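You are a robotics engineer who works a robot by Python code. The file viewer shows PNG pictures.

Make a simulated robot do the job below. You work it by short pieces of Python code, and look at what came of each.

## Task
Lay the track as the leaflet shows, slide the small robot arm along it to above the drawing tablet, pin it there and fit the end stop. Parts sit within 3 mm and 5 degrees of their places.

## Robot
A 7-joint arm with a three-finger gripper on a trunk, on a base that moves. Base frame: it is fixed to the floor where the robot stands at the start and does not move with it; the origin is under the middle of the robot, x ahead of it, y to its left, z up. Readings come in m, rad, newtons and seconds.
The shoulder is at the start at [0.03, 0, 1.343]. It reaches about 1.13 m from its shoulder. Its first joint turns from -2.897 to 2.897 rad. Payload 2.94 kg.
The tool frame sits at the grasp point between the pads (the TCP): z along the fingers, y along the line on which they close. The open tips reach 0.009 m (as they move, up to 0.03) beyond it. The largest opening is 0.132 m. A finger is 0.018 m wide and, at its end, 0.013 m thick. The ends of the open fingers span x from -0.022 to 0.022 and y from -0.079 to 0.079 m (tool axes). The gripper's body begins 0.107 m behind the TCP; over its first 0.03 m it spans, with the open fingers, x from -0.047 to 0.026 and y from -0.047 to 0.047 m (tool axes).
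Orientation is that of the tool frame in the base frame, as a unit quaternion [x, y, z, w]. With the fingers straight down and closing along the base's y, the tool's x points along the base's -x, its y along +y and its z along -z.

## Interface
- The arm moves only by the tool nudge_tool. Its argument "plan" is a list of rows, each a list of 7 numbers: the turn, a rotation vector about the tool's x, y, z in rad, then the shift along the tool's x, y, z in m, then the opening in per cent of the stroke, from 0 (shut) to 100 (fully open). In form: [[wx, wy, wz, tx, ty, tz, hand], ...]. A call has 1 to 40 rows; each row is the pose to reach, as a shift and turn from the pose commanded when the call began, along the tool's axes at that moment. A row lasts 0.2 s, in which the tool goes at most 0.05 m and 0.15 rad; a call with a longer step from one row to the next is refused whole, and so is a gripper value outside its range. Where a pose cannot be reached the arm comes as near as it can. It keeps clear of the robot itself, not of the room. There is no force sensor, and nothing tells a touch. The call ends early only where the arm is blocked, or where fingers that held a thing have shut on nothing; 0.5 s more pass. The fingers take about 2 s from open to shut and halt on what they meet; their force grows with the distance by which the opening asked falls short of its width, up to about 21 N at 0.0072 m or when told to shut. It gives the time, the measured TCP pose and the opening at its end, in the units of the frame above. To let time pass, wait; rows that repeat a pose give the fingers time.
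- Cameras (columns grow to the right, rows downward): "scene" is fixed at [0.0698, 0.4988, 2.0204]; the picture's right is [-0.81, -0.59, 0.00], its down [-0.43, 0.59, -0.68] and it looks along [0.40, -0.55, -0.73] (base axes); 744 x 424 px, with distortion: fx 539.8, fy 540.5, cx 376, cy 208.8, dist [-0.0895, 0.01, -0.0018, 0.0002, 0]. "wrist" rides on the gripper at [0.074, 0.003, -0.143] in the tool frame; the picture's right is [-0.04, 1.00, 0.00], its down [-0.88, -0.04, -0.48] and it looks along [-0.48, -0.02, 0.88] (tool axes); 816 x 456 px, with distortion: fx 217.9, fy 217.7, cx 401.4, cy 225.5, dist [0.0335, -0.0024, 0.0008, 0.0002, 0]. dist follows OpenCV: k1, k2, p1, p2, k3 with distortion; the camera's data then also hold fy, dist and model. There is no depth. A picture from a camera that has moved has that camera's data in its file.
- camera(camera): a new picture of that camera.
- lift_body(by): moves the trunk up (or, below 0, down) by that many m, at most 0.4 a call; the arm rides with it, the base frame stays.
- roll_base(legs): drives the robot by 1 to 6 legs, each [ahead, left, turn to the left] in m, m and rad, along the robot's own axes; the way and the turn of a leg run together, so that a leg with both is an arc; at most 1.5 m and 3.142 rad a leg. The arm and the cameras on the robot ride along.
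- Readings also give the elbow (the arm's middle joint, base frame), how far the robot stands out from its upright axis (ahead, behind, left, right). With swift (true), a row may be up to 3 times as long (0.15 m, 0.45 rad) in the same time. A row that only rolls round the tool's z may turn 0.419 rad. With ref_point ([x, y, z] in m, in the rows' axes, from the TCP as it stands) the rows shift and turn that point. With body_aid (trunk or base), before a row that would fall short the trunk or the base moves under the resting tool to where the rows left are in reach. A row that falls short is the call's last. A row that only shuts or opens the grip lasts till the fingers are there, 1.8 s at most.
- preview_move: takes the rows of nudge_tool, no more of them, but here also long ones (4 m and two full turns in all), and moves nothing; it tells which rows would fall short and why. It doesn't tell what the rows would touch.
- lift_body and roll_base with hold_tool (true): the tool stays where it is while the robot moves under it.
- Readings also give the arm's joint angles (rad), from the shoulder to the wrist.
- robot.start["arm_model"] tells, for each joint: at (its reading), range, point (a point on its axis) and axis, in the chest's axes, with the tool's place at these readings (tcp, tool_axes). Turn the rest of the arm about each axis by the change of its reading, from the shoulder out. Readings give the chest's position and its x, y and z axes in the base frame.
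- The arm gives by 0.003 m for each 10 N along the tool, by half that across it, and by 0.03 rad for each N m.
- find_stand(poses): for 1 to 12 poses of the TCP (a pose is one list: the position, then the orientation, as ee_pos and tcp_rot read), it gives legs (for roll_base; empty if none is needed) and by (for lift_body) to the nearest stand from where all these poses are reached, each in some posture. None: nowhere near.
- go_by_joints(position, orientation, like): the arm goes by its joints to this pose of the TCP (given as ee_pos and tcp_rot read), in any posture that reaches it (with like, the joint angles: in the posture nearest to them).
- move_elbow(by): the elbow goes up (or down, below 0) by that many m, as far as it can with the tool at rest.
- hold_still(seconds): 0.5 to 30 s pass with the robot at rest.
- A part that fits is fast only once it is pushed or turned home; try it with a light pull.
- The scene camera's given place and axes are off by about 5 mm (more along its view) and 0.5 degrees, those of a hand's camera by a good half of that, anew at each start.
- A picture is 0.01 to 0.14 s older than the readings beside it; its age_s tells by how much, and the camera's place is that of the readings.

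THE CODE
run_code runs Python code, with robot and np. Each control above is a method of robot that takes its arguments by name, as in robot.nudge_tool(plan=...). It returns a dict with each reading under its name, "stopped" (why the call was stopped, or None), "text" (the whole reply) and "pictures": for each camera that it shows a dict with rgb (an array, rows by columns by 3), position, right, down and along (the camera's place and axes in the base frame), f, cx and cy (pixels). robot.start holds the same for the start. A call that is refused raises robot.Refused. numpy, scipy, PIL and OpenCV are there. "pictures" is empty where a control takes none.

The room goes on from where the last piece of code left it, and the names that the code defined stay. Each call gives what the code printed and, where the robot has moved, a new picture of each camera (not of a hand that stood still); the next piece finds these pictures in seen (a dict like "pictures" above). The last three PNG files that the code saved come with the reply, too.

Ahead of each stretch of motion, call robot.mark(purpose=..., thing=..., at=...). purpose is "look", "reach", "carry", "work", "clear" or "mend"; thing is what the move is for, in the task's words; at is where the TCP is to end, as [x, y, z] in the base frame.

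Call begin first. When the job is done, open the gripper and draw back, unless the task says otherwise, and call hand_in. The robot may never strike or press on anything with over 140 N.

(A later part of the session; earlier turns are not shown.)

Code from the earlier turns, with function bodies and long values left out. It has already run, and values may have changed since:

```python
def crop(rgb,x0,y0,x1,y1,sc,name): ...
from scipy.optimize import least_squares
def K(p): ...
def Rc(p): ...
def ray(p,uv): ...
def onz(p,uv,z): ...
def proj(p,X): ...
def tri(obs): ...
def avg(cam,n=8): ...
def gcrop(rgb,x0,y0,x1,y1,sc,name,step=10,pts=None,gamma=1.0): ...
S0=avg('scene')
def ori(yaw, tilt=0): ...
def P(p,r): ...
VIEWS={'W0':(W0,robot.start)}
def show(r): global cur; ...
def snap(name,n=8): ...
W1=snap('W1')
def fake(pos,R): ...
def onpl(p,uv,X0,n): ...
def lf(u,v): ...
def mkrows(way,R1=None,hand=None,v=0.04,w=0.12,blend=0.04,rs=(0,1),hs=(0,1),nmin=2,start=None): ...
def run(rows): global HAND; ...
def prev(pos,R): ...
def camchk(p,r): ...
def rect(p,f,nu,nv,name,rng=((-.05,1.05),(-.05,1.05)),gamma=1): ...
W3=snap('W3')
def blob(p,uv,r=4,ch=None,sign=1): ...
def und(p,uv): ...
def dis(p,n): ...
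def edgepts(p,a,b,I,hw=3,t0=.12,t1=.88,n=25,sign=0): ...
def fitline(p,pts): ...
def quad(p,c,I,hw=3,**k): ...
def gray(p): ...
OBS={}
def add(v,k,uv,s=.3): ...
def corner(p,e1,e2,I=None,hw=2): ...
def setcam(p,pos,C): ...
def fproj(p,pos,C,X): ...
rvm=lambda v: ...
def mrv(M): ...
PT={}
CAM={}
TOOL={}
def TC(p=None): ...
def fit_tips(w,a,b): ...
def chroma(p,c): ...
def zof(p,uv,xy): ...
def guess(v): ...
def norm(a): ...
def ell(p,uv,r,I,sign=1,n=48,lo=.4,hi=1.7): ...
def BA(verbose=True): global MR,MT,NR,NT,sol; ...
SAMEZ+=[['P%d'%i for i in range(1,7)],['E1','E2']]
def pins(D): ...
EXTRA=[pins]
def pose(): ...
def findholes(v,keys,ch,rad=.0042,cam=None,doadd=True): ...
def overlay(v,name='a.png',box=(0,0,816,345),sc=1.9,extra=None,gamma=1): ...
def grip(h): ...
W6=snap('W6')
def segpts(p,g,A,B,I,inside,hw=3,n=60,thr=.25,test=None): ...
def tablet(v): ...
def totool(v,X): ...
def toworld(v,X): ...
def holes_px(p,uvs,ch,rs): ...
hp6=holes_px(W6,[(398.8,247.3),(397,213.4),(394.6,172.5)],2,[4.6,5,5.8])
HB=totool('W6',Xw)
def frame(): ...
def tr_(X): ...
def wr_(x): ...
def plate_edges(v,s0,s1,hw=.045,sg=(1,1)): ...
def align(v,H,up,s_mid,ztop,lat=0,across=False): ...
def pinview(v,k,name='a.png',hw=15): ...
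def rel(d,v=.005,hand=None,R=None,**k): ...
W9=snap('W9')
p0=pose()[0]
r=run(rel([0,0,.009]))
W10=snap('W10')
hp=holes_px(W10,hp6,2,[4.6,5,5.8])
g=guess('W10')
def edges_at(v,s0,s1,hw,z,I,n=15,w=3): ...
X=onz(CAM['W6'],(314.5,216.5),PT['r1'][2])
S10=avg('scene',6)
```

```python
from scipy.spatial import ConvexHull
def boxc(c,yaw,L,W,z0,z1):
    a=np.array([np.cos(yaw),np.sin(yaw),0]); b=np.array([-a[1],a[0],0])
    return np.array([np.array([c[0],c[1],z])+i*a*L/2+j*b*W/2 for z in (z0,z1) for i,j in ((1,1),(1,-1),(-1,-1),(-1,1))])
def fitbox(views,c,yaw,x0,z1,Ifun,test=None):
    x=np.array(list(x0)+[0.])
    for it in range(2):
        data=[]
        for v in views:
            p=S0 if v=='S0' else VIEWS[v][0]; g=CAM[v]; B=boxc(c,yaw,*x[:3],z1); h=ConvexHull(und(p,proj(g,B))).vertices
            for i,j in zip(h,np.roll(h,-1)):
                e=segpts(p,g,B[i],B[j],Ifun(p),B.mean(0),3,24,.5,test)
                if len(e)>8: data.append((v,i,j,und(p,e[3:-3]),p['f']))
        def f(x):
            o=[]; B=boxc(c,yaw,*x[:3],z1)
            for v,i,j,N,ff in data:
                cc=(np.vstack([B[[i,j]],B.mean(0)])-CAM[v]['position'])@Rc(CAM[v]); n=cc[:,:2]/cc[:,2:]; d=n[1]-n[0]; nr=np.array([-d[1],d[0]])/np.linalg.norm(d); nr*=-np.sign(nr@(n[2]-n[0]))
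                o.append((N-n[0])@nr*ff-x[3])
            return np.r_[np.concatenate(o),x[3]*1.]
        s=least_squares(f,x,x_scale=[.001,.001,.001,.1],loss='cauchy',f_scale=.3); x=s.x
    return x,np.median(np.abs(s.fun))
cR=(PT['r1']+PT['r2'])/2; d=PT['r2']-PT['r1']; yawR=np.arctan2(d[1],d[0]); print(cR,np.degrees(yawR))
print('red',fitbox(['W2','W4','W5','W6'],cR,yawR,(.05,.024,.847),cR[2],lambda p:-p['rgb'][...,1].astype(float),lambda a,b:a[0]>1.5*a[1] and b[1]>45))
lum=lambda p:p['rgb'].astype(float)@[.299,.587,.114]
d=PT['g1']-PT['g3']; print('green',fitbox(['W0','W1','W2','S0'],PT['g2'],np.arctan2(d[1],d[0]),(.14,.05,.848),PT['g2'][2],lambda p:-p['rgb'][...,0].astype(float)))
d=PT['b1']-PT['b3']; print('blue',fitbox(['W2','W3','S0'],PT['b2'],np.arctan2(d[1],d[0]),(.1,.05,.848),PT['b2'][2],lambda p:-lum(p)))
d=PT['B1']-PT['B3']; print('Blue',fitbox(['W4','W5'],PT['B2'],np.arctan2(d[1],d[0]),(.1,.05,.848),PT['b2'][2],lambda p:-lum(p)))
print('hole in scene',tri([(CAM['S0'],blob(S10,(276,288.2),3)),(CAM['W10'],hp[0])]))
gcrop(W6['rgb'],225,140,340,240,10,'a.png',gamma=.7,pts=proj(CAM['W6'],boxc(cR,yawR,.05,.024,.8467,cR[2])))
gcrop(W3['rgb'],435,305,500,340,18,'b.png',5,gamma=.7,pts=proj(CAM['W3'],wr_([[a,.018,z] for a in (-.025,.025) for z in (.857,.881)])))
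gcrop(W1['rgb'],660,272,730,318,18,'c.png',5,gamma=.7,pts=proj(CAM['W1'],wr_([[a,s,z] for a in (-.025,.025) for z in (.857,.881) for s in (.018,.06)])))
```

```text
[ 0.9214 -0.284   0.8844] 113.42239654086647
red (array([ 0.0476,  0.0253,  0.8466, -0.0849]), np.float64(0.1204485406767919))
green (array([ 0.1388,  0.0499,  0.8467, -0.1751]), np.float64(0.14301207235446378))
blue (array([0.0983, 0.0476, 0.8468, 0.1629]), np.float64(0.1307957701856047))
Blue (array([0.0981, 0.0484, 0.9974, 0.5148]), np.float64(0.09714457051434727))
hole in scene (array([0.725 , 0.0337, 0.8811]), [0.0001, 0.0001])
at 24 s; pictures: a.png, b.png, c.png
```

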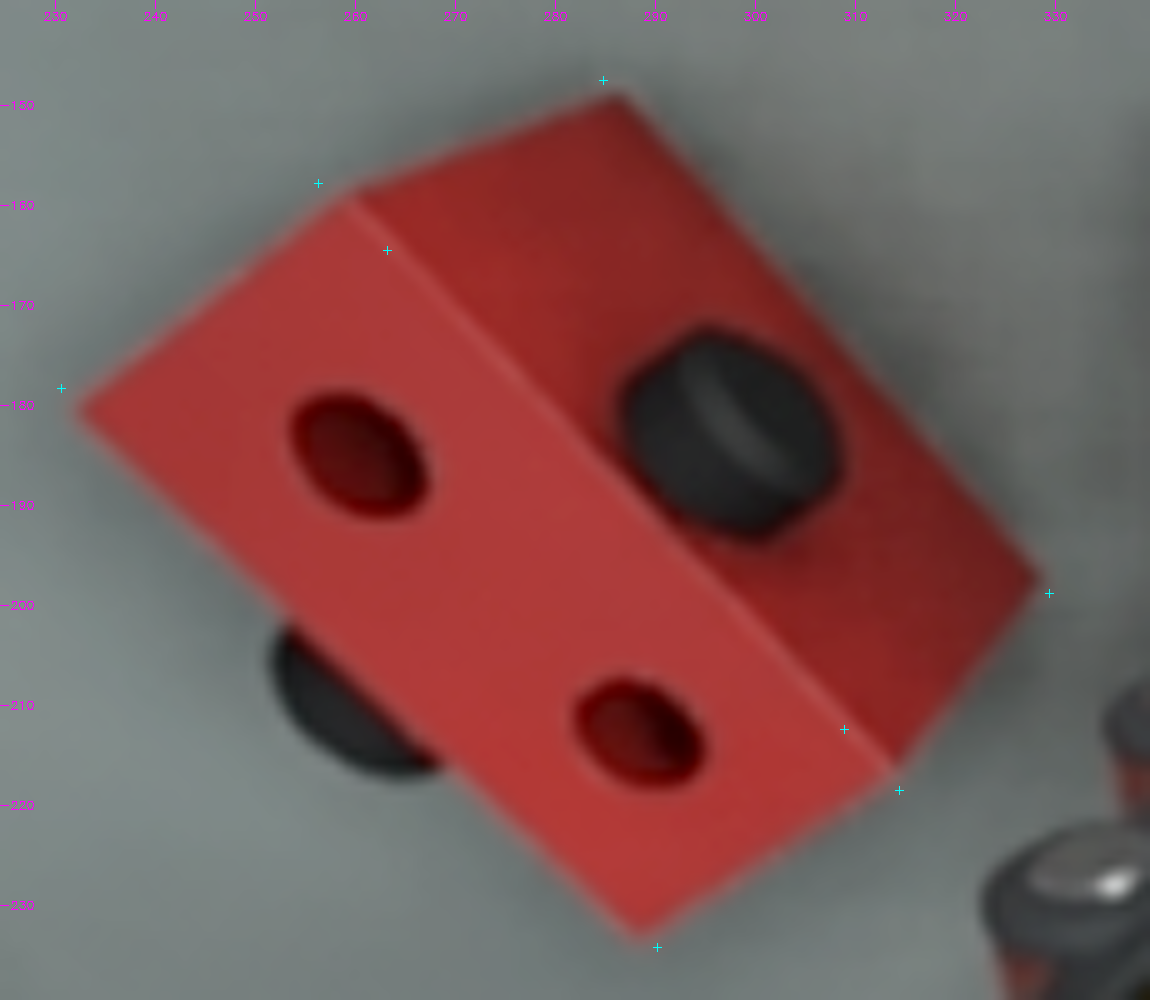

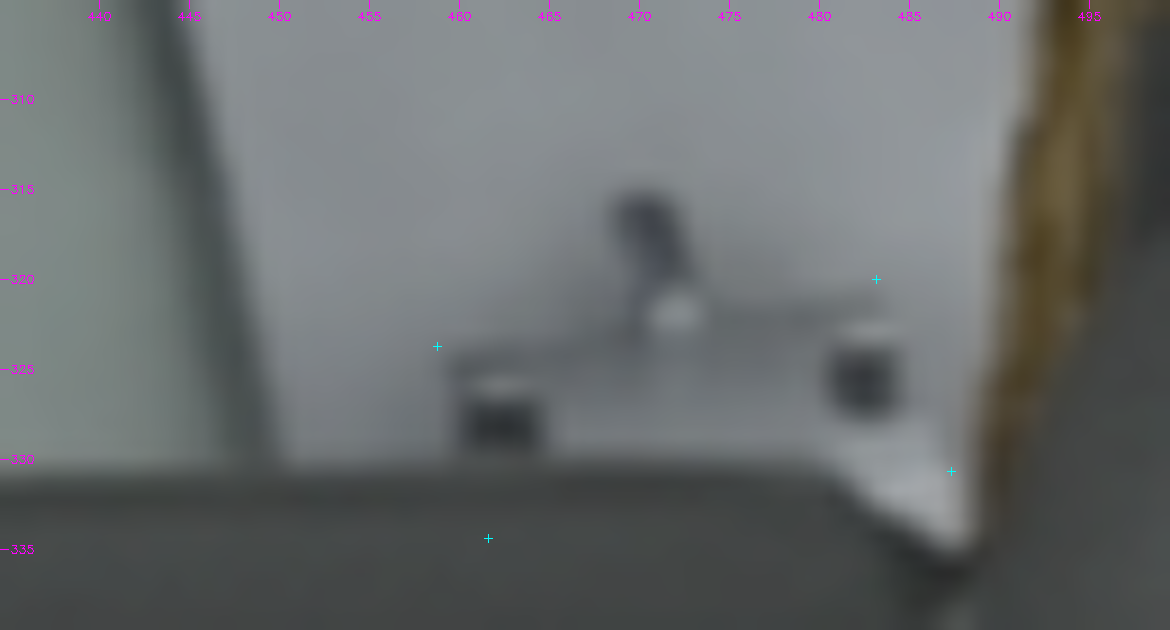

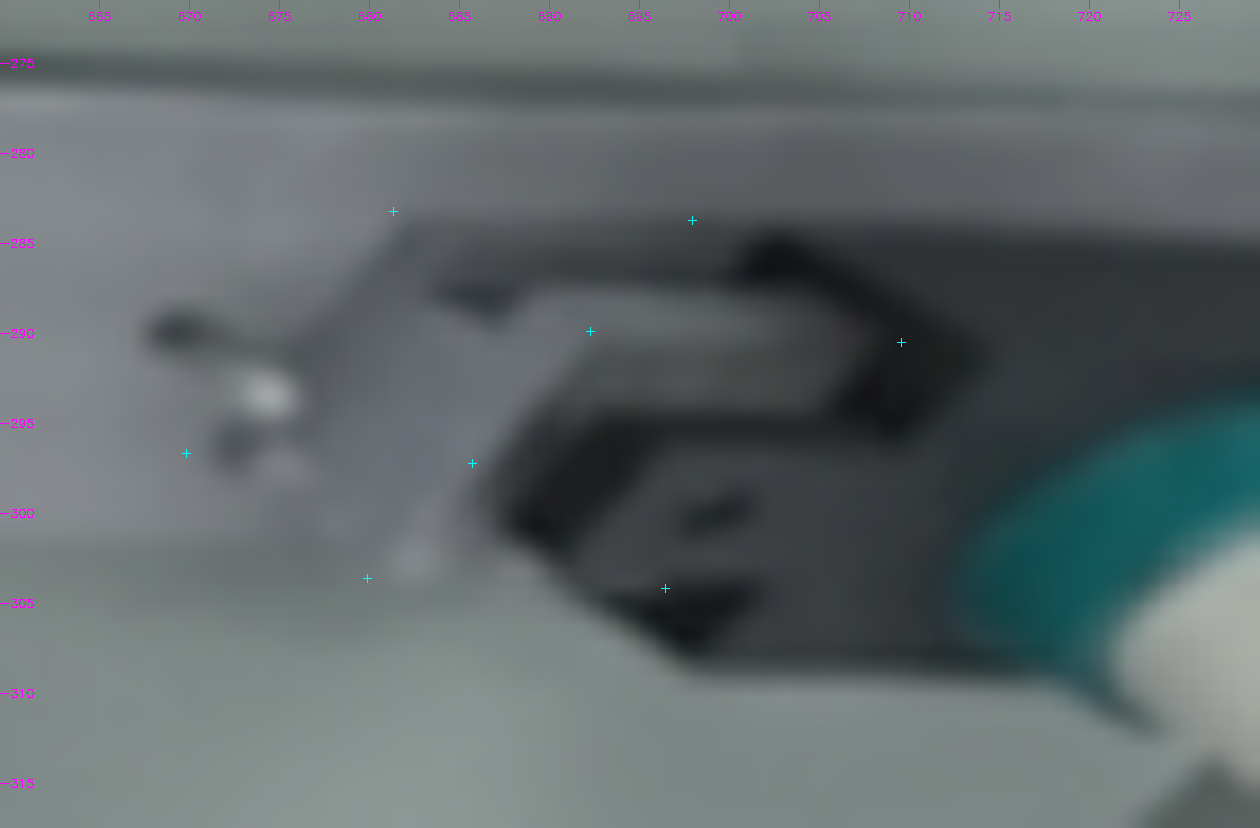

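```python
ZT=.8467; ZP=.8567; ZR=.8807
p0=pose()[0]
robot.mark(purpose='clear',thing='blue track piece',at=[float(p0[0]),float(p0[1]),0.93])
r=run(grip(52))
W11=snap('W11'); tablet('W11'); hp=holes_px(W11,hp6,2,[4.6,5,5.8]); print(hp-hp6)
g=guess('W11'); add('W11','tab',blob(W11,proj(g,PT['tab']),6),.3)
for v in ('W9','W10','W11'):
    for k,u in zip(('bb1','bb2','bb3'),holes_px(VIEWS[v][0],hp6,2,[4.6,5,5.8])): add(v,k,u); PT[k]=onz(CAM['W10'],u,ZR)
add('S0','bb1',blob(S10,(276,288.2),3)); SAMEZ.append(['bb1','bb2','bb3'])
BA(False); print([tr_(TOOL[v][0]) for v in ('W8','W9','W10','W11')],tr_([PT[k] for k in ('bb1','bb2','bb3')]))
Sn=avg('scene',4); print([ (blob(Sn,OBS['S0',k][0],3)-OBS['S0',k][0]).round(2) for k in ('y1','y3','g1','g3')])
```

```text
t 25.5 stopped None pos [0.724, 0.0009, 0.8918] ypr [86.84 -0.15  0.33] w 0.0683 q [-0.342, 0.716, 0.595, 1.435, 0.019, 0.396, -1.185]
T3 60 12 [520.5  93.8] [521.6  92.9] 0.19
[[1.215  0.9256]
 [1.3406 1.0356]
 [1.2744 1.2378]]
cost 46.1 mount [-0.0008  0.0031 -0.0003 -0.0039  0.0037 -0.0009] sd [0.0004 0.0004 0.0006 0.0012 0.0012 0.0013]
W11 5 rms 0.13 max tab 0.22 [ 0.0002  0.0003 -0.0002  0.0002 -0.0001  0.0002]
[array([-0.0001, -0.0317,  0.9078]), array([ 0.0004, -0.0314,  0.8895]), array([ 0.0003, -0.0316,  0.8898]), array([ 0.0012, -0.0323,  0.8916])] [[-0.0001  0.0001  0.8813]
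 [ 0.0001 -0.0319  0.8813]
 [ 0.0002 -0.0638  0.8813]]
[array([ 0.01, -0.02]), array([0., 0.]), array([-0.,  0.]), array([0.04, 0.  ])]
at 25 s; pictures: scene, wrist
```

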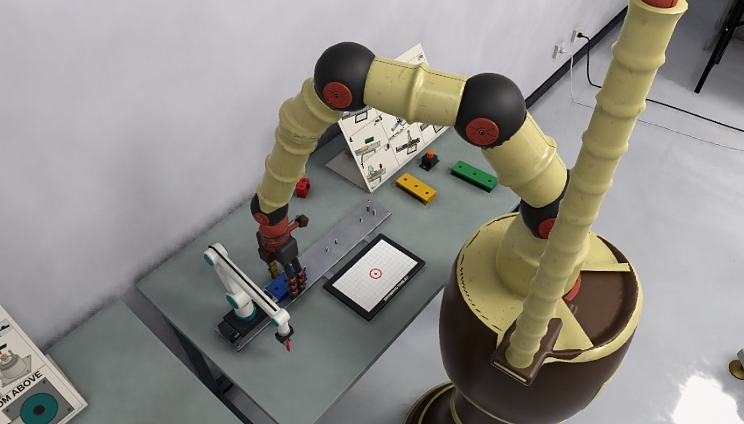

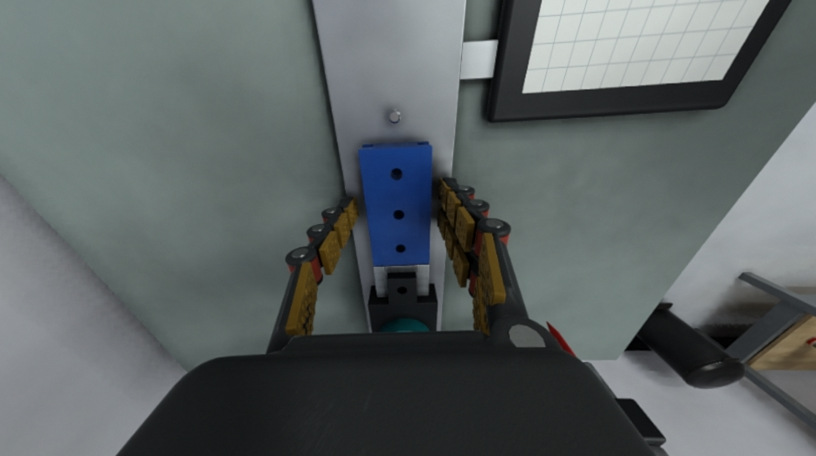

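```python
p0=pose()[0]; d=PT['y3']-PT['y1']; yawY=np.degrees(np.arctan2(d[1],d[0])); c=PT['y2']
robot.mark(purpose='reach',thing='yellow track piece',at=[float(c[0]),float(c[1]),0.881])
r=run(mkrows([(p0[0],p0[1],0.96),(c[0],c[1],0.96),(c[0],c[1],0.912)],ori(yawY),blend=.035,rs=(.12,.88),v=.045))
W12=snap('W12'); tablet('W12'); findholes('W12',['y1','y2','y3'],0)
overlay('W12',box=(0,0,816,345),sc=1.9)
```

```text
t 30.8 stopped None pos [0.6514, -0.4879, 0.9102] ypr [-6.31 -0.22  0.24] w 0.0683 q [0.565, 0.627, 0.635, 1.508, 0.019, 0.365, -0.468]
T0 27 29 [670.8 114.1] [668.3 115. ] 0.11
y1 [394.8 151.6] [393.5 152.6]
y2 [397.4 200.4] [396.3 201.2]
y3 [399.6 239.8] [398.6 240.4]
{'T0': [670.8, 114.1], 'b1': [712.5, 334.1], 'b2': [684.1, 334.2], 'b3': [656.4, 334.2], 'g2': [141.7, 72.6], 'g3': [192.7, 154.0], 'r1': [572.3, 371.1], 'r2': [591.8, 366.0], 'y1': [394.8, 151.6], 'y2': [397.4, 200.4], 'y3': [399.6, 239.8], 'B1': [644.0, 317.4], 'B2': [615.5, 317.5], 'B3': [587.6, 317.7], 'E1': [569.6, 240.3], 'E2': [577.3, 217.8], 'P4': [798.5, 209.7], 'P5': [750.3, 213.2], 'P6': [620.2, 222.8], 's1': [523.2, 252.5]}
at 31 s; pictures: scene, wrist, a.png
```

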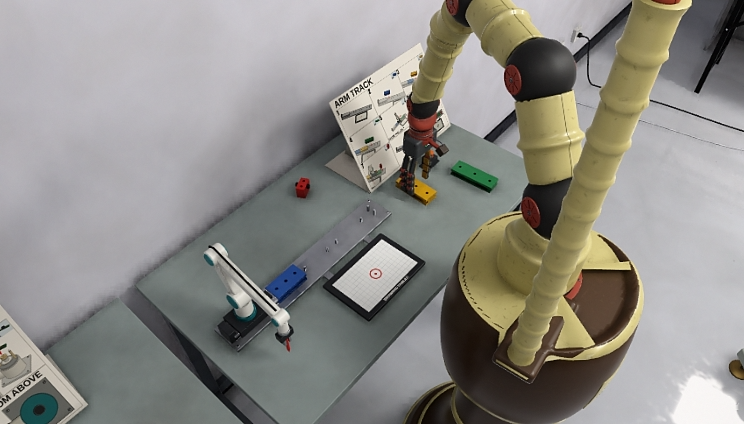

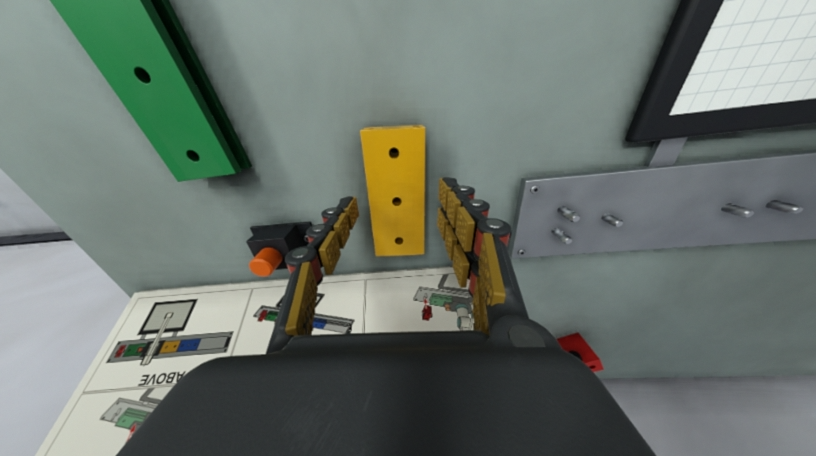

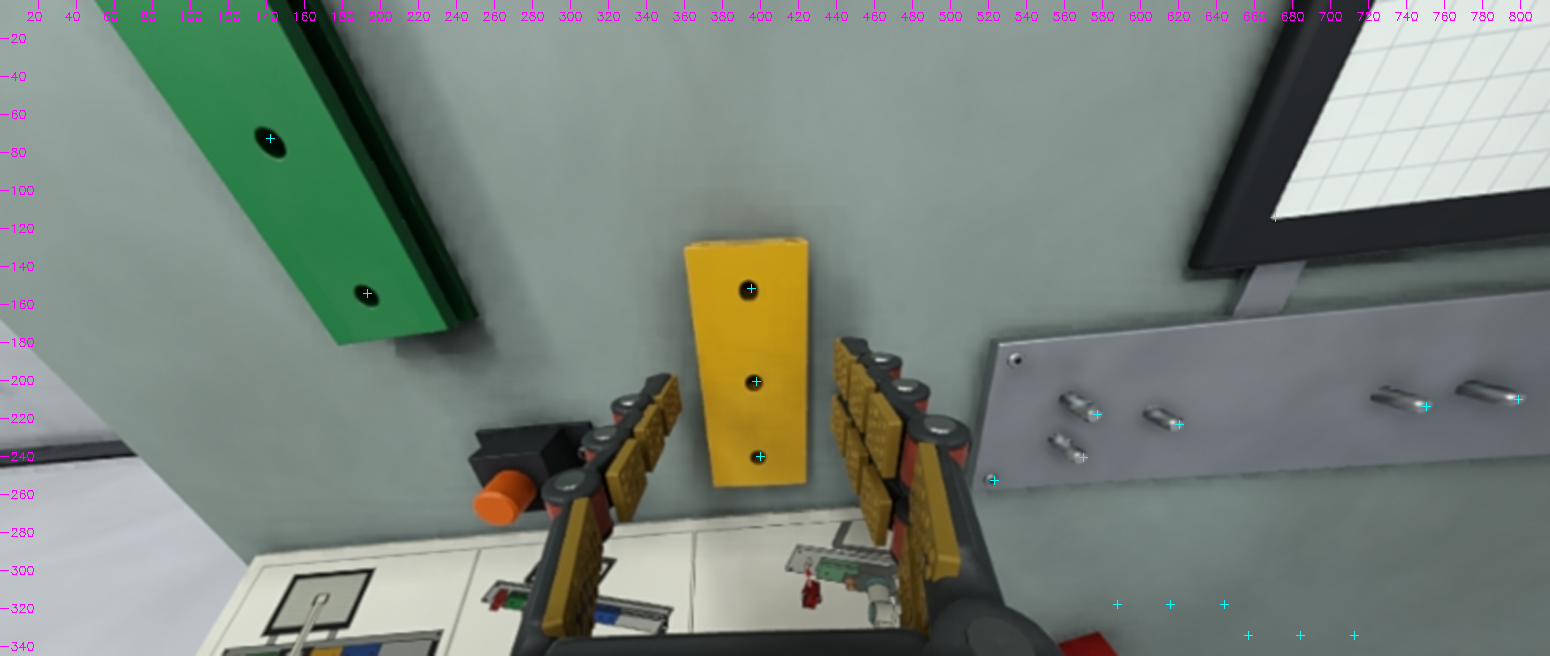

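```python
add('W12','g2',blob(W12,(142,74.5),12,1),.4); add('W12','g3',blob(W12,(192.5,155),9,1)); add('W12','s1',blob(W12,(522,252),2),.5); add('W12','s2',blob(W12,(535,189),2.5),.4)
BA(False)
d=PT['y3']-PT['y1']; yawY=np.degrees(np.arctan2(d[1],d[0])); c=PT['y2']; print(c,yawY)
rows=mkrows([(c[0],c[1],c[2]+.0115)],ori(yawY),v=.012); rows.append(rows[-1][:6]+[28.])
r=run(rows)
W13=snap('W13'); tablet('W13'); g=guess('W13')
for k,r_,ch in [('g2',16,1),('g3',11,1),('s1',2.3,None),('s2',3,None)]:
    u=proj(g,PT[k]); b=blob(W13,u,r_,ch); print(k,u,b)
    if np.linalg.norm(u-b)<4: add('W13',k,b,.4)
BA(False)
hpY=holes_px(W13,proj(CAM['W13'],[PT['y3'],PT['y2'],PT['y1']]),0,[4.5,5,6]); Xw=onz(CAM['W13'],hpY,PT['y2'][2]); HY=totool('W13',Xw); UPY=TOOL['W13'][1].T@[0,0,1.]; print(hpY,HY,UPY)
```

```text
cost 48.6 mount [-0.0006  0.0032 -0.0006 -0.004   0.0032 -0.0013] sd [0.0004 0.0003 0.0005 0.0011 0.0012 0.0012]
W12 8 rms 0.07 max g2 0.11 [-0.0005 -0.0001  0.0001  0.      0.0002 -0.0009]
[ 0.652  -0.4891  0.8708] -6.213633291904174
t 32.8 stopped None pos [0.6509, -0.4898, 0.8816] ypr [-6.31  0.34 -0.02] w 0.0496 q [0.564, 0.688, 0.642, 1.466, -0.003, 0.346, -0.447]
T0 14 25 [719.4 115.3] [720.  115.8] 0.18
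g2 [94.3812 66.6302] [94.0025 67.3315]
g3 [161.0669 161.7813] [160.4685 162.2402]
s1 [539.1415 270.2641] [538.9287 271.0191]
s2 [557.5946 200.6306] [557.5939 201.3991]
cost 49.8 mount [-0.0005  0.0032 -0.0006 -0.0039  0.0031 -0.0014] sd [0.0003 0.0003 0.0005 0.0011 0.0011 0.0012]
W13 5 rms 0.13 max s1 0.22 [ 0.0002  0.      0.0003 -0.0001 -0.0003 -0.0008]
[[399.3509 257.7976]
 [396.9616 214.554 ]
 [393.8475 159.5797]] [[-0.0428 -0.0001  0.0108]
 [-0.0008 -0.0001  0.011 ]
 [ 0.0413 -0.0001  0.0113]] [ 0.0057 -0.0002 -1.    ]
at 33 s; pictures: scene, wrist
```

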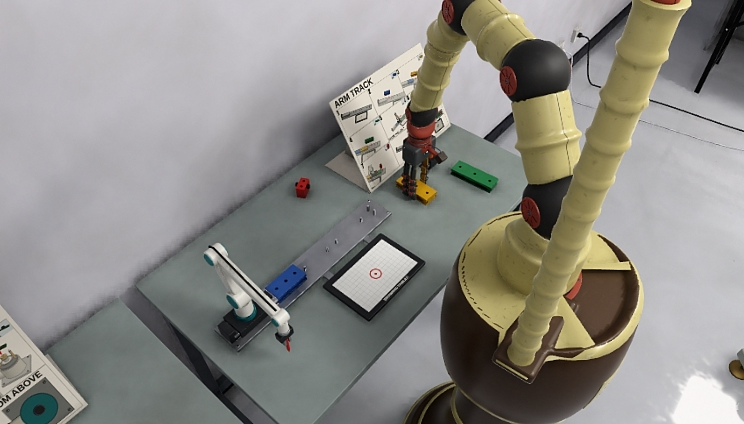

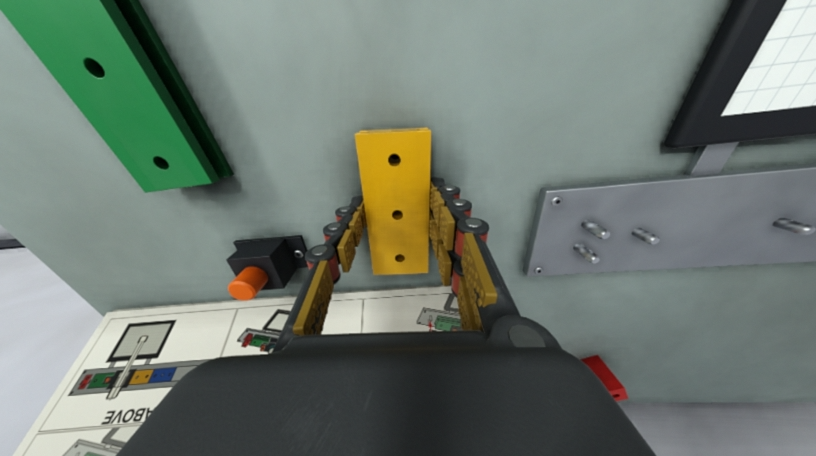

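```python
sY=tr_((PT['P3']+PT['P4'])/2)[1]
t,R=align('W13',HY,UPY,sY-.0008,.909); p0=pose()[0]; print(t)
robot.mark(purpose='carry',thing='yellow track piece',at=[float(t[0]),float(t[1]),0.891])
r=run(mkrows([(p0[0],p0[1],0.945),(t[0],t[1],0.95),t],R,blend=[.035,.025],rs=(.12,.88),v=.04))
W14=snap('W14'); tablet('W14'); print(holes_px(W14,hpY,0,[4.5,5,6])-hpY)
findholes('W14',['bb1','bb2'],2)
BA(False); print('holes',tr_(toworld('W14',HY)),tr_([PT['P3'],PT['P4']]),plate_edges('W14',-.27,-.2))
pinview('W14','P5')
```

```text
[ 0.7161 -0.1098  0.92  ]
t 38.2 stopped None pos [0.7162, -0.1099, 0.9203] ypr [86.6   0.49 -0.01] w 0.0496 q [-0.162, 0.585, 0.651, 1.543, -0.026, 0.356, -1.321]
T2 47 60 [609.7 215.3] [609.7 215.5] 0.05
T3 60 50 [482.4 219.7] [482.6 219.6] 0.04
dot [579.8 105.3] [580.2 105.6]
[[ 0.0455 -0.0561]
 [ 0.0139 -0.0757]
 [ 0.1552 -0.1196]]
bb1 [402.9 312.6] [403.1 312.3]
bb2 [401.7 292.8] [402.  292.4]
cost 52.8 mount [-0.0005  0.0032 -0.0006 -0.0039  0.0032 -0.0014] sd [0.0003 0.0003 0.0005 0.0011 0.0011 0.0012]
W14 5 rms 0.1 max T2 0.14 [-0.0002  0.0004 -0.0005  0.0023  0.0014 -0.0005]
holes [[-0.0001 -0.1004  0.9087]
 [-0.0001 -0.1424  0.9088]
 [ 0.     -0.1845  0.909 ]] [[ 0.     -0.0999  0.8721]
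 [-0.     -0.1839  0.8721]] [ 0.0447 -0.0447 -0.    ]
P5 [392.8041 101.6544]
at 38 s; pictures: scene, wrist, a.png
```

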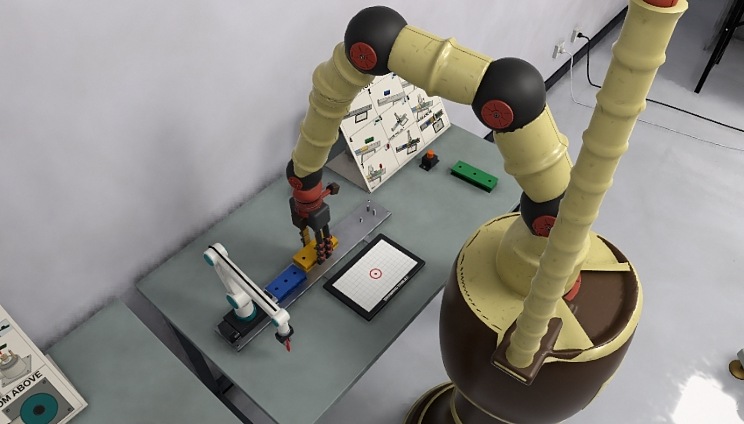

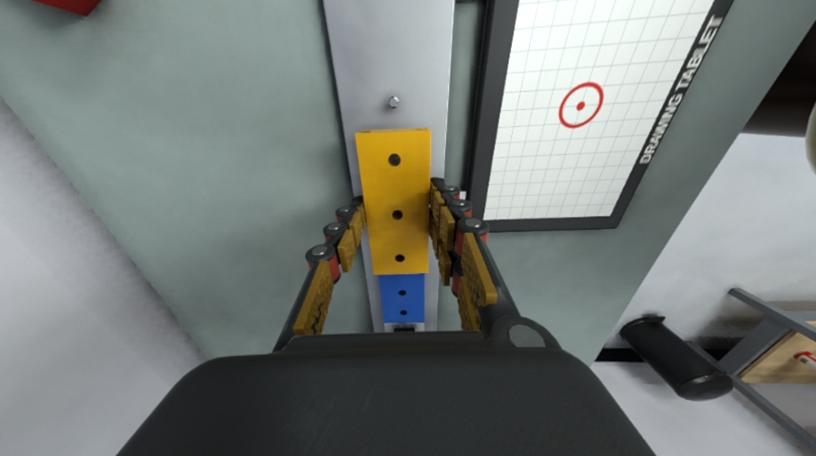

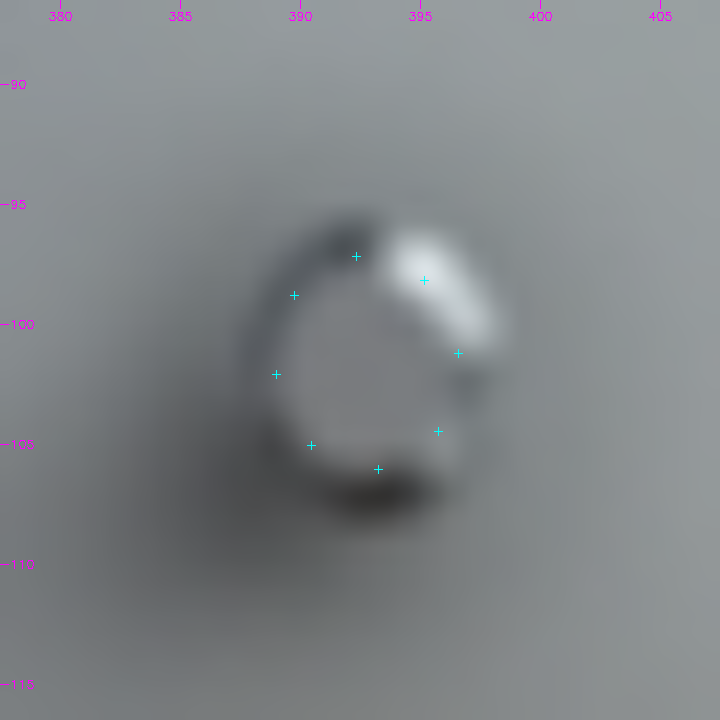

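```python
def railfit(v,hp,sp):
    """level rail pose from three hole pixels with known spacing"""
    def f(x):
        a=np.array([np.sin(x[3]),np.cos(x[3]),0]); return (proj(CAM[v],wr_(x[:3]+np.outer([1,0,-1],a)*sp))-hp).ravel()
    s=least_squares(f,np.r_[tr_(onz(CAM[v],hp[1],ZR)),0]); return s.x,np.abs(s.fun).max().round(2)
p0=pose()[0]
robot.mark(purpose='work',thing='yellow track piece',at=[float(p0[0]),float(p0[1]),0.89])
r=run(rel([0,0,-.019],v=.006))
if r['ee_pos'][2]<p0[2]-.019+.003:
    r=run(rel([0,0,-.018]))
W15=snap('W15'); tablet('W15'); hp=holes_px(W15,hpY,0,[4.5,5,6]); print(hp-hpY)
findholes('W15',['bb2','bb3'],2)
BA(False); print('holes',tr_(toworld('W15',HY)),railfit('W15',hp,.042),sY)
```

```text
t 39.7 stopped None pos [0.7166, -0.1094, 0.9013] ypr [86.6   0.64 -0.18] w 0.0496 q [-0.162, 0.62, 0.661, 1.52, -0.03, 0.333, -1.316]
t 41.3 stopped None pos [0.7159, -0.1091, 0.8902] ypr [86.44  0.49 -0.02] w 0.0496 q [-0.161, 0.649, 0.663, 1.497, -0.024, 0.326, -1.323]
T2 44 60 [639.  230.1] [639.3 229.5] 0.05
T3 60 47 [493.1 234.4] [493.2 233.9] 0.04
dot [612.1 104.6] [612.5 103.8]
[[-0.0734  1.841 ]
 [-0.1523  1.3866]
 [-0.0972  0.8763]]
bb2 [401.7 315.1] [401.8 314.4]
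bb3 [400.2 291.4] [400.3 290.7]
cost 55.1 mount [-0.0005  0.0032 -0.0007 -0.0039  0.0033 -0.0013] sd [0.0003 0.0003 0.0005 0.001  0.0011 0.0012]
W15 5 rms 0.08 max T2 0.11 [-0.0001 -0.     -0.0006  0.0021  0.0005 -0.0018]
holes [[-0.0003 -0.1     0.8785]
 [-0.0003 -0.142   0.8786]
 [-0.0003 -0.1842  0.8787]] (array([-0.0003, -0.1421,  0.8812,  0.0004]), np.float64(0.02)) -0.14190751514477282
at 41 s; pictures: scene, wrist
```

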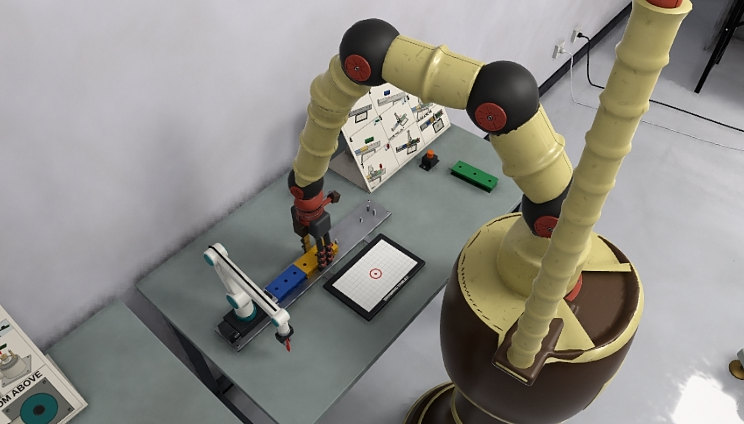

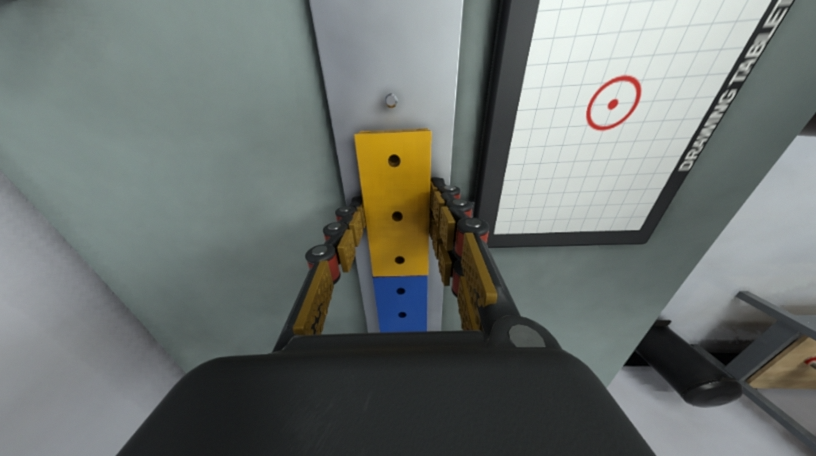

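```python
p0=pose()[0]
robot.mark(purpose='work',thing='yellow track piece',at=[float(p0[0]),float(p0[1]),float(p0[2]+.003)])
r=run(rel([0,0,.0095]))
W16=snap('W16'); tablet('W16'); hp=holes_px(W16,hpY,0,[4.5,5,6]); findholes('W16',['bb2','bb3'],2)
BA(False); f=railfit('W16',hp,.042); print(f,TOOL['W15'][0],TOOL['W16'][0])
if f[0][2]<.882:
    for v in ('W15','W16'):
        for k,u in zip(('yy1','yy2','yy3'),holes_px(VIEWS[v][0],hpY,0,[4.5,5,6])): add(v,k,u); PT[k]=onz(CAM[v],u,.8812)
    SAMEZ.append(['yy1','yy2','yy3']); EXTRA.append(lambda D:(np.linalg.norm(D['yy1']-D['yy3'])-.084)/.0001)
    p0=pose()[0]
    robot.mark(purpose='clear',thing='yellow track piece',at=[float(p0[0]),float(p0[1]),0.93])
    r=run(grip(52))
```

```text
t 42.1 stopped None pos [0.7167, -0.1101, 0.8904] ypr [86.51  0.39 -0.42] w 0.0496 q [-0.161, 0.656, 0.63, 1.534, -0.026, 0.309, -1.321]
T2 44 60 [640.3 230. ] [638.8 229.3] 0.04
T3 60 47 [493.7 234.2] [492.9 233.5] 0.05
dot [613.5 104.2] [611.7 103.9]
bb2 [402.2 314.3] [401.7 313.6]
bb3 [400.8 290.7] [400.2 290. ]
cost 58.4 mount [-0.0005  0.0032 -0.0007 -0.004   0.0031 -0.0015] sd [0.0003 0.0003 0.0005 0.001  0.0011 0.0012]
W16 5 rms 0.08 max dot 0.1 [-0.001   0.0007  0.0002 -0.001   0.0001 -0.0001]
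(array([-0.0004, -0.1423,  0.8823,  0.0009]), np.float64(0.02)) [ 0.7159 -0.1092  0.8896] [ 0.7157 -0.1094  0.8906]
at 42 s; pictures: scene, wrist
```

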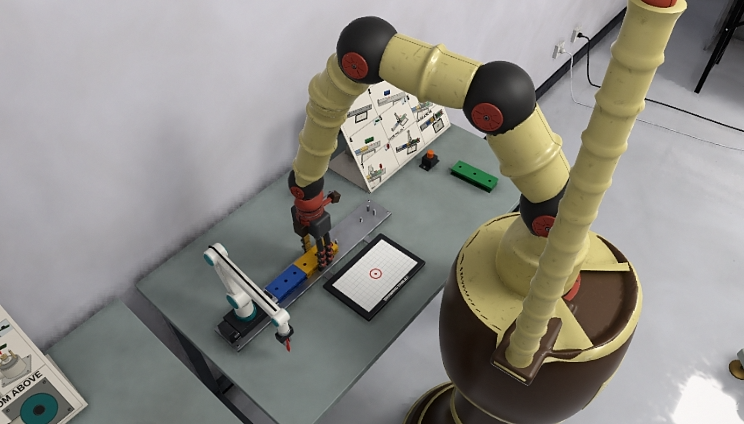

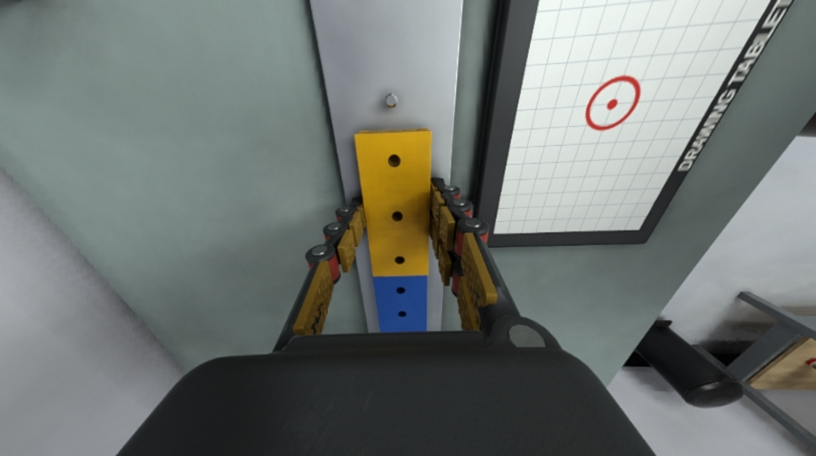

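```python
r=run(rel([0,0,.002]))
W17=snap('W17'); tablet('W17'); hp=holes_px(W17,hpY,0,[4.5,5,6]); findholes('W17',['bb2','bb3'],2); print(hp-hpY)
BA(False); f=railfit('W17',hp,.042); print(f,TOOL['W15'][0],TOOL['W16'][0],TOOL['W17'][0])
```

```text
t 42.9 stopped None pos [0.7163, -0.1095, 0.8944] ypr [86.51  0.55 -0.58] w 0.0496 q [-0.161, 0.648, 0.63, 1.539, -0.028, 0.311, -1.318]
T2 44 60 [634.1 227.2] [635.2 227.5] 0.05
T3 60 47 [490.2 231.2] [491.6 231.5] 0.04
dot [606.4 103. ] [607.5 103.9]
bb2 [400.1 310.5] [401.8 310.5]
bb3 [398.5 286.9] [400.3 287. ]
[[-0.066   1.8631]
 [-0.158   1.4487]
 [-0.092   0.8628]]
cost 63.0 mount [-0.0005  0.0032 -0.0007 -0.004   0.0028 -0.0015] sd [0.0003 0.0003 0.0005 0.001  0.0011 0.0011]
W17 5 rms 0.08 max bb2 0.11 [-0.0007  0.0004 -0.0001 -0.0014 -0.0005 -0.0004]
(array([-0.0005, -0.1421,  0.886 ,  0.0003]), np.float64(0.06)) [ 0.7159 -0.1092  0.8896] [ 0.7157 -0.1094  0.8906] [ 0.7156 -0.1091  0.8943]
at 43 s; pictures: scene, wrist
```

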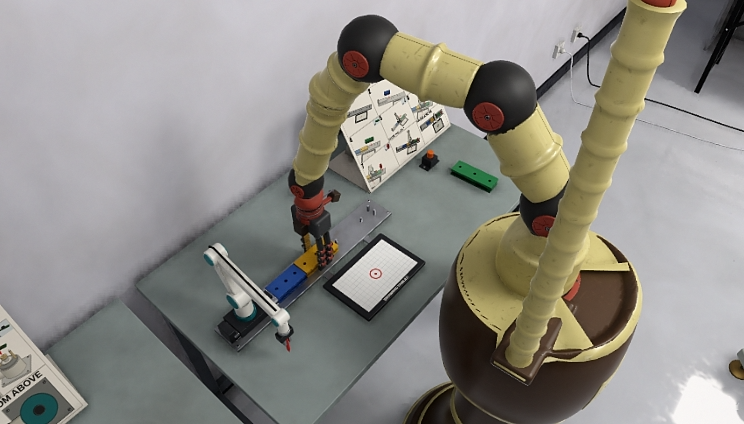

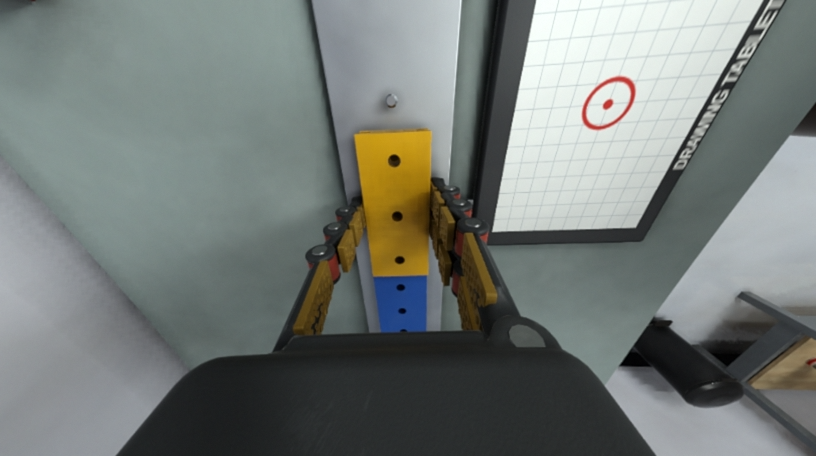

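```python
p0=pose()[0]
robot.mark(purpose='work',thing='yellow track piece',at=[float(p0[0]),float(p0[1]),0.89])
r=run(rel([0,0,.014],v=.007))
z0=p0[2]+.014
r=run(rel([0,0,-.010],v=.006))
if r['ee_pos'][2]<z0-.010+.003:
    r=run(rel([0,0,-.0165]))
print('commanded',z0-.0265)
W18=snap('W18'); tablet('W18'); hp=holes_px(W18,hpY,0,[4.5,5,6]); findholes('W18',['bb2','bb3'],2); print(hp-hpY)
BA(False); f=railfit('W18',hp,.042); print(f,TOOL['W15'][0],TOOL['W18'][0])
```

```text
t 44.0 stopped None pos [0.7153, -0.1102, 0.9096] ypr [86.67  0.56 -0.42] w 0.0496 q [-0.162, 0.621, 0.623, 1.557, -0.03, 0.332, -1.316]
t 44.7 stopped None pos [0.7146, -0.1101, 0.9056] ypr [86.43  0.48 -0.34] w 0.0496 q [-0.161, 0.634, 0.625, 1.546, -0.03, 0.328, -1.318]
commanded 0.8818498409688833
T2 46 60 [621.3 223.4] [622.4 223.5] 0.05
T3 60 49 [485.3 227.5] [486.5 227.6] 0.03
dot [591.8 106.6] [593.2 106.8]
bb2 [399.8 303.6] [401.  303.9]
bb3 [398.3 280.6] [399.4 281.1]
[[0.1365 2.0174]
 [0.105  1.5259]
 [0.1628 0.8716]]
cost 67.4 mount [-0.0005  0.0031 -0.0007 -0.004   0.0029 -0.0013] sd [0.0003 0.0003 0.0005 0.001  0.0011 0.0011]
W18 5 rms 0.12 max bb3 0.17 [-0.     -0.0005 -0.0009  0.0007  0.0017 -0.0015]
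(array([-0.0017, -0.1436,  0.8965,  0.0004]), np.float64(0.05)) [ 0.7159 -0.1092  0.8896] [ 0.7146 -0.1106  0.9047]
at 45 s; pictures: scene, wrist
```

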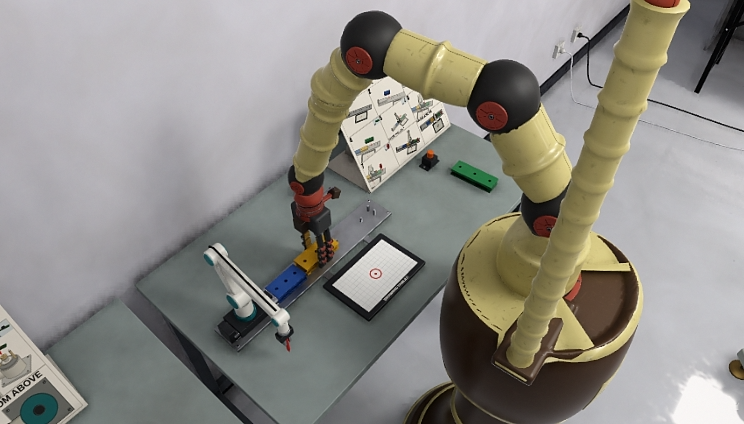

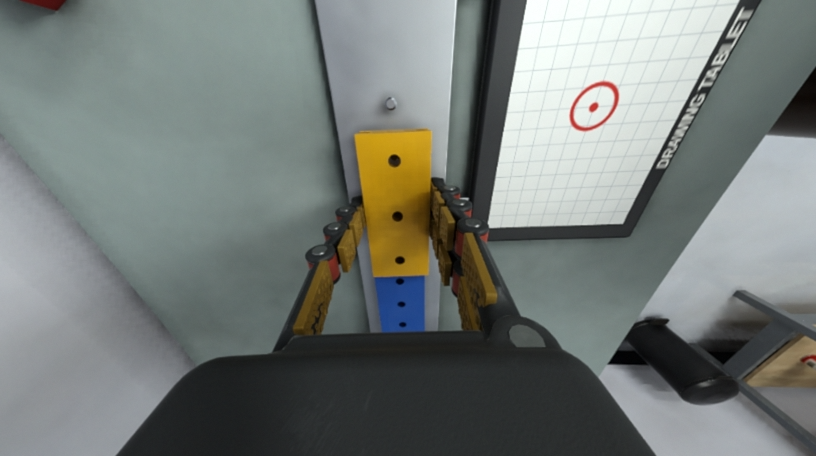

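```python
def trel(d): return frame()[1]@np.array(d,float)
p0=pose()[0]
robot.mark(purpose='mend',thing='yellow track piece',at=[float(a) for a in p0+trel([.0016,.0016,.001])])
r=run(mkrows([p0+[0,0,.007],p0+trel([.0016,.0016,.0075])],v=.004,blend=.002))
def ycheck(v):
    W=snap(v); tablet(v); hp=holes_px(W,hpY,0,[4.5,5,6]); findholes(v,['bb2','bb3'],2); print(hp-hpY)
    BA(False); f=railfit(v,hp,.042); print(f,sY,TOOL[v][0]); return f[0]
f=ycheck('W19')
```

```text
t 46.0 stopped None pos [0.7185, -0.1096, 0.9053] ypr [86.6   0.48 -0.34] w 0.0496 q [-0.162, 0.63, 0.623, 1.546, -0.03, 0.333, -1.316]
T2 46 60 [625.  222.6] [624.6 220.8] 0.04
T3 60 49 [489.1 226.8] [488.7 225.1] 0.04
dot [596.8 105.7] [596.2 103.4]
bb2 [403.4 303.1] [403.  301.5]
bb3 [402.1 280.2] [401.7 276.6]
[[0.1187 2.0246]
 [0.0724 1.5443]
 [0.1299 0.866 ]]
cost 82.0 mount [-0.0005  0.0031 -0.0007 -0.0041  0.0027 -0.0014] sd [0.0003 0.0003 0.0005 0.001  0.0011 0.0011]
W19 5 rms 0.75 max bb3 1.64 [-0.0012  0.0009  0.0006 -0.0012  0.      0.0001]
(array([ 0.0009, -0.1416,  0.8978, -0.0008]), np.float64(0.05)) -0.14190751514477282 [ 0.7173 -0.1087  0.9059]
at 46 s; pictures: scene, wrist
```

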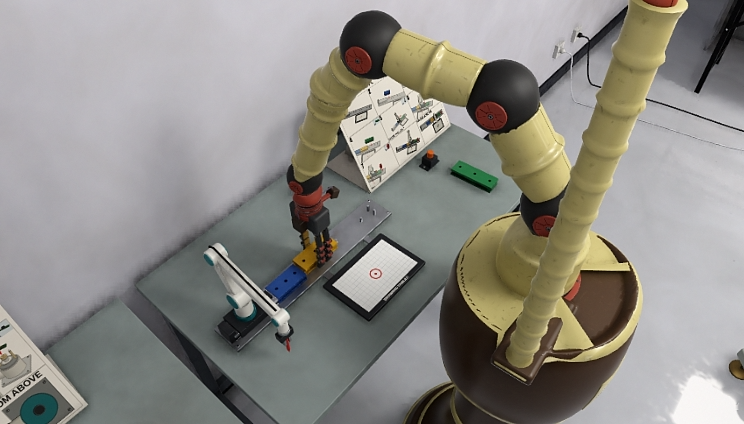

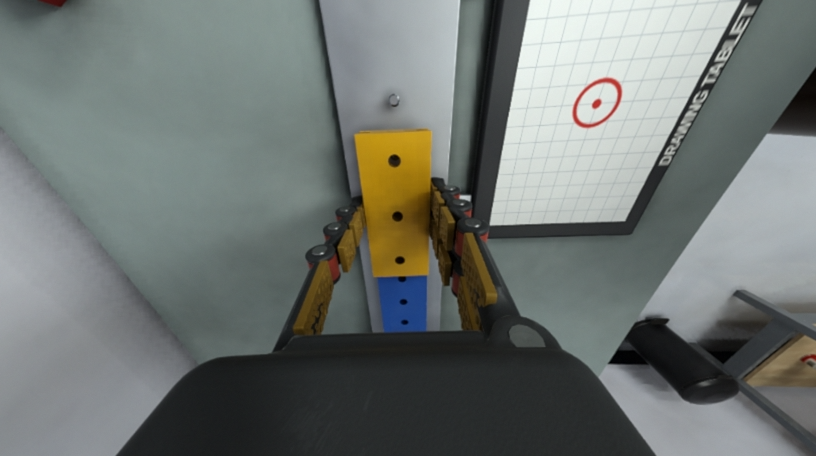

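```python
del OBS['W19','bb3']
p0=pose()[0]
robot.mark(purpose='work',thing='yellow track piece',at=[float(p0[0]),float(p0[1]),0.89])
r=run(mkrows([p0+trel([-.0007,-.0002,-.0005]),p0+trel([-.0007,-.0002,-.008])],v=.003,blend=.001))
if r['ee_pos'][2]<p0[2]-.008+.003:
    r=run(rel([0,0,-.016]))
print('commanded',p0[2]-.024)
f=ycheck('W20')
```

```text
t 47.5 stopped None pos [0.716, -0.1099, 0.8979] ypr [86.51  0.48 -0.34] w 0.0496 q [-0.162, 0.644, 0.627, 1.538, -0.03, 0.323, -1.316]
t 48.8 stopped None pos [0.7165, -0.1084, 0.8897] ypr [86.6   0.41  0.07] w 0.0496 q [-0.162, 0.672, 0.625, 1.515, -0.026, 0.33, -1.319]
commanded 0.8819014751281559
T2 42 60 [641.6 228.8] [639.2 228.2] 0.05
T3 60 46 [494.9 233.3] [494. 233.] 0.05
dot [616.1 101.7] [613.  102.5]
bb2 [402.6 314.8] [402.6 314.4]
bb3 [401.2 290.8] [401.3 290.6]
[[0.0949 2.0517]
 [0.0728 1.5452]
 [0.0856 0.9072]]
cost 78.4 mount [-0.0005  0.0032 -0.0008 -0.0042  0.0026 -0.0014] sd [0.0003 0.0003 0.0005 0.001  0.0011 0.0011]
W20 5 rms 0.17 max bb3 0.24 [ 0.0002 -0.0001 -0.0005 -0.0016  0.0014  0.0004]
(array([ 0.0003, -0.1413,  0.8812, -0.0006]), np.float64(0.03)) -0.14190751514477282 [ 0.7167 -0.1085  0.8892]
at 49 s; pictures: scene, wrist
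```

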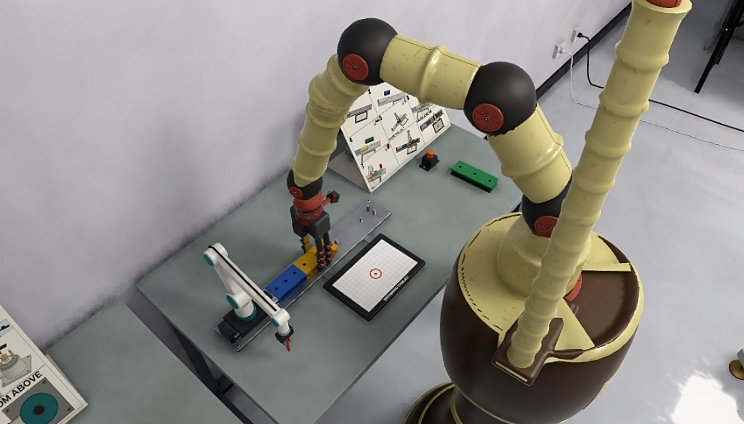

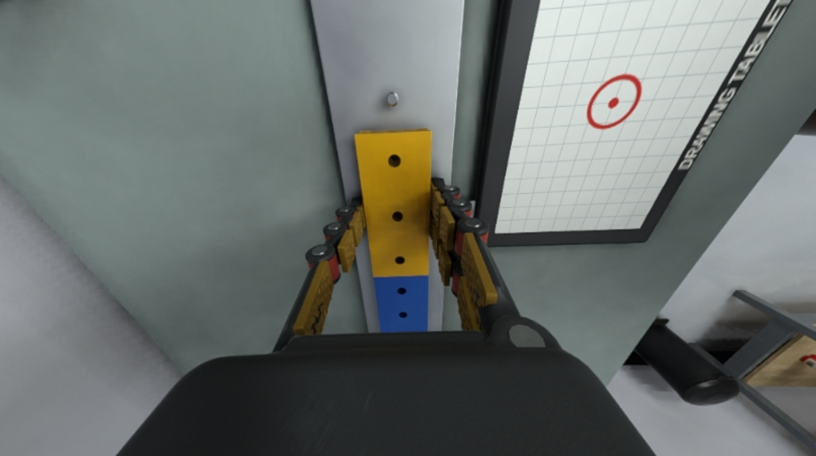

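```python
p0=pose()[0]
robot.mark(purpose='work',thing='yellow track piece',at=[float(p0[0]),float(p0[1]),float(p0[2]+.0015)])
r=run(rel([0,0,.0088],v=.004))
f=ycheck('W21')
```

```text
t 50.1 stopped None pos [0.7164, -0.1089, 0.8914] ypr [86.67  0.48 -0.34] w 0.0496 q [-0.162, 0.656, 0.632, 1.531, -0.031, 0.312, -1.314]
T2 44 60 [639.3 229.1] [638.3 228.7] 0.04
T3 60 47 [493.6 233.5] [492.8 232.9] 0.05
dot [612. 104.] [611.2 103.6]
bb2 [402.6 313.9] [401.8 313.3]
bb3 [401.1 290.2] [400.6 289.6]
[[0.0755 2.0198]
 [0.0464 1.5871]
 [0.0443 0.9345]]
cost 80.5 mount [-0.0005  0.0032 -0.0008 -0.0043  0.0026 -0.0015] sd [0.0003 0.0003 0.0005 0.001  0.0011 0.0011]
W21 5 rms 0.08 max bb2 0.14 [-0.0004 -0.0001 -0.0003 -0.0006  0.0008  0.0019]
(array([-0.0003, -0.1419,  0.883 , -0.0007]), np.float64(0.07)) -0.14190751514477282 [ 0.716  -0.109   0.8911]
at 50 s; pictures: scene, wrist
```

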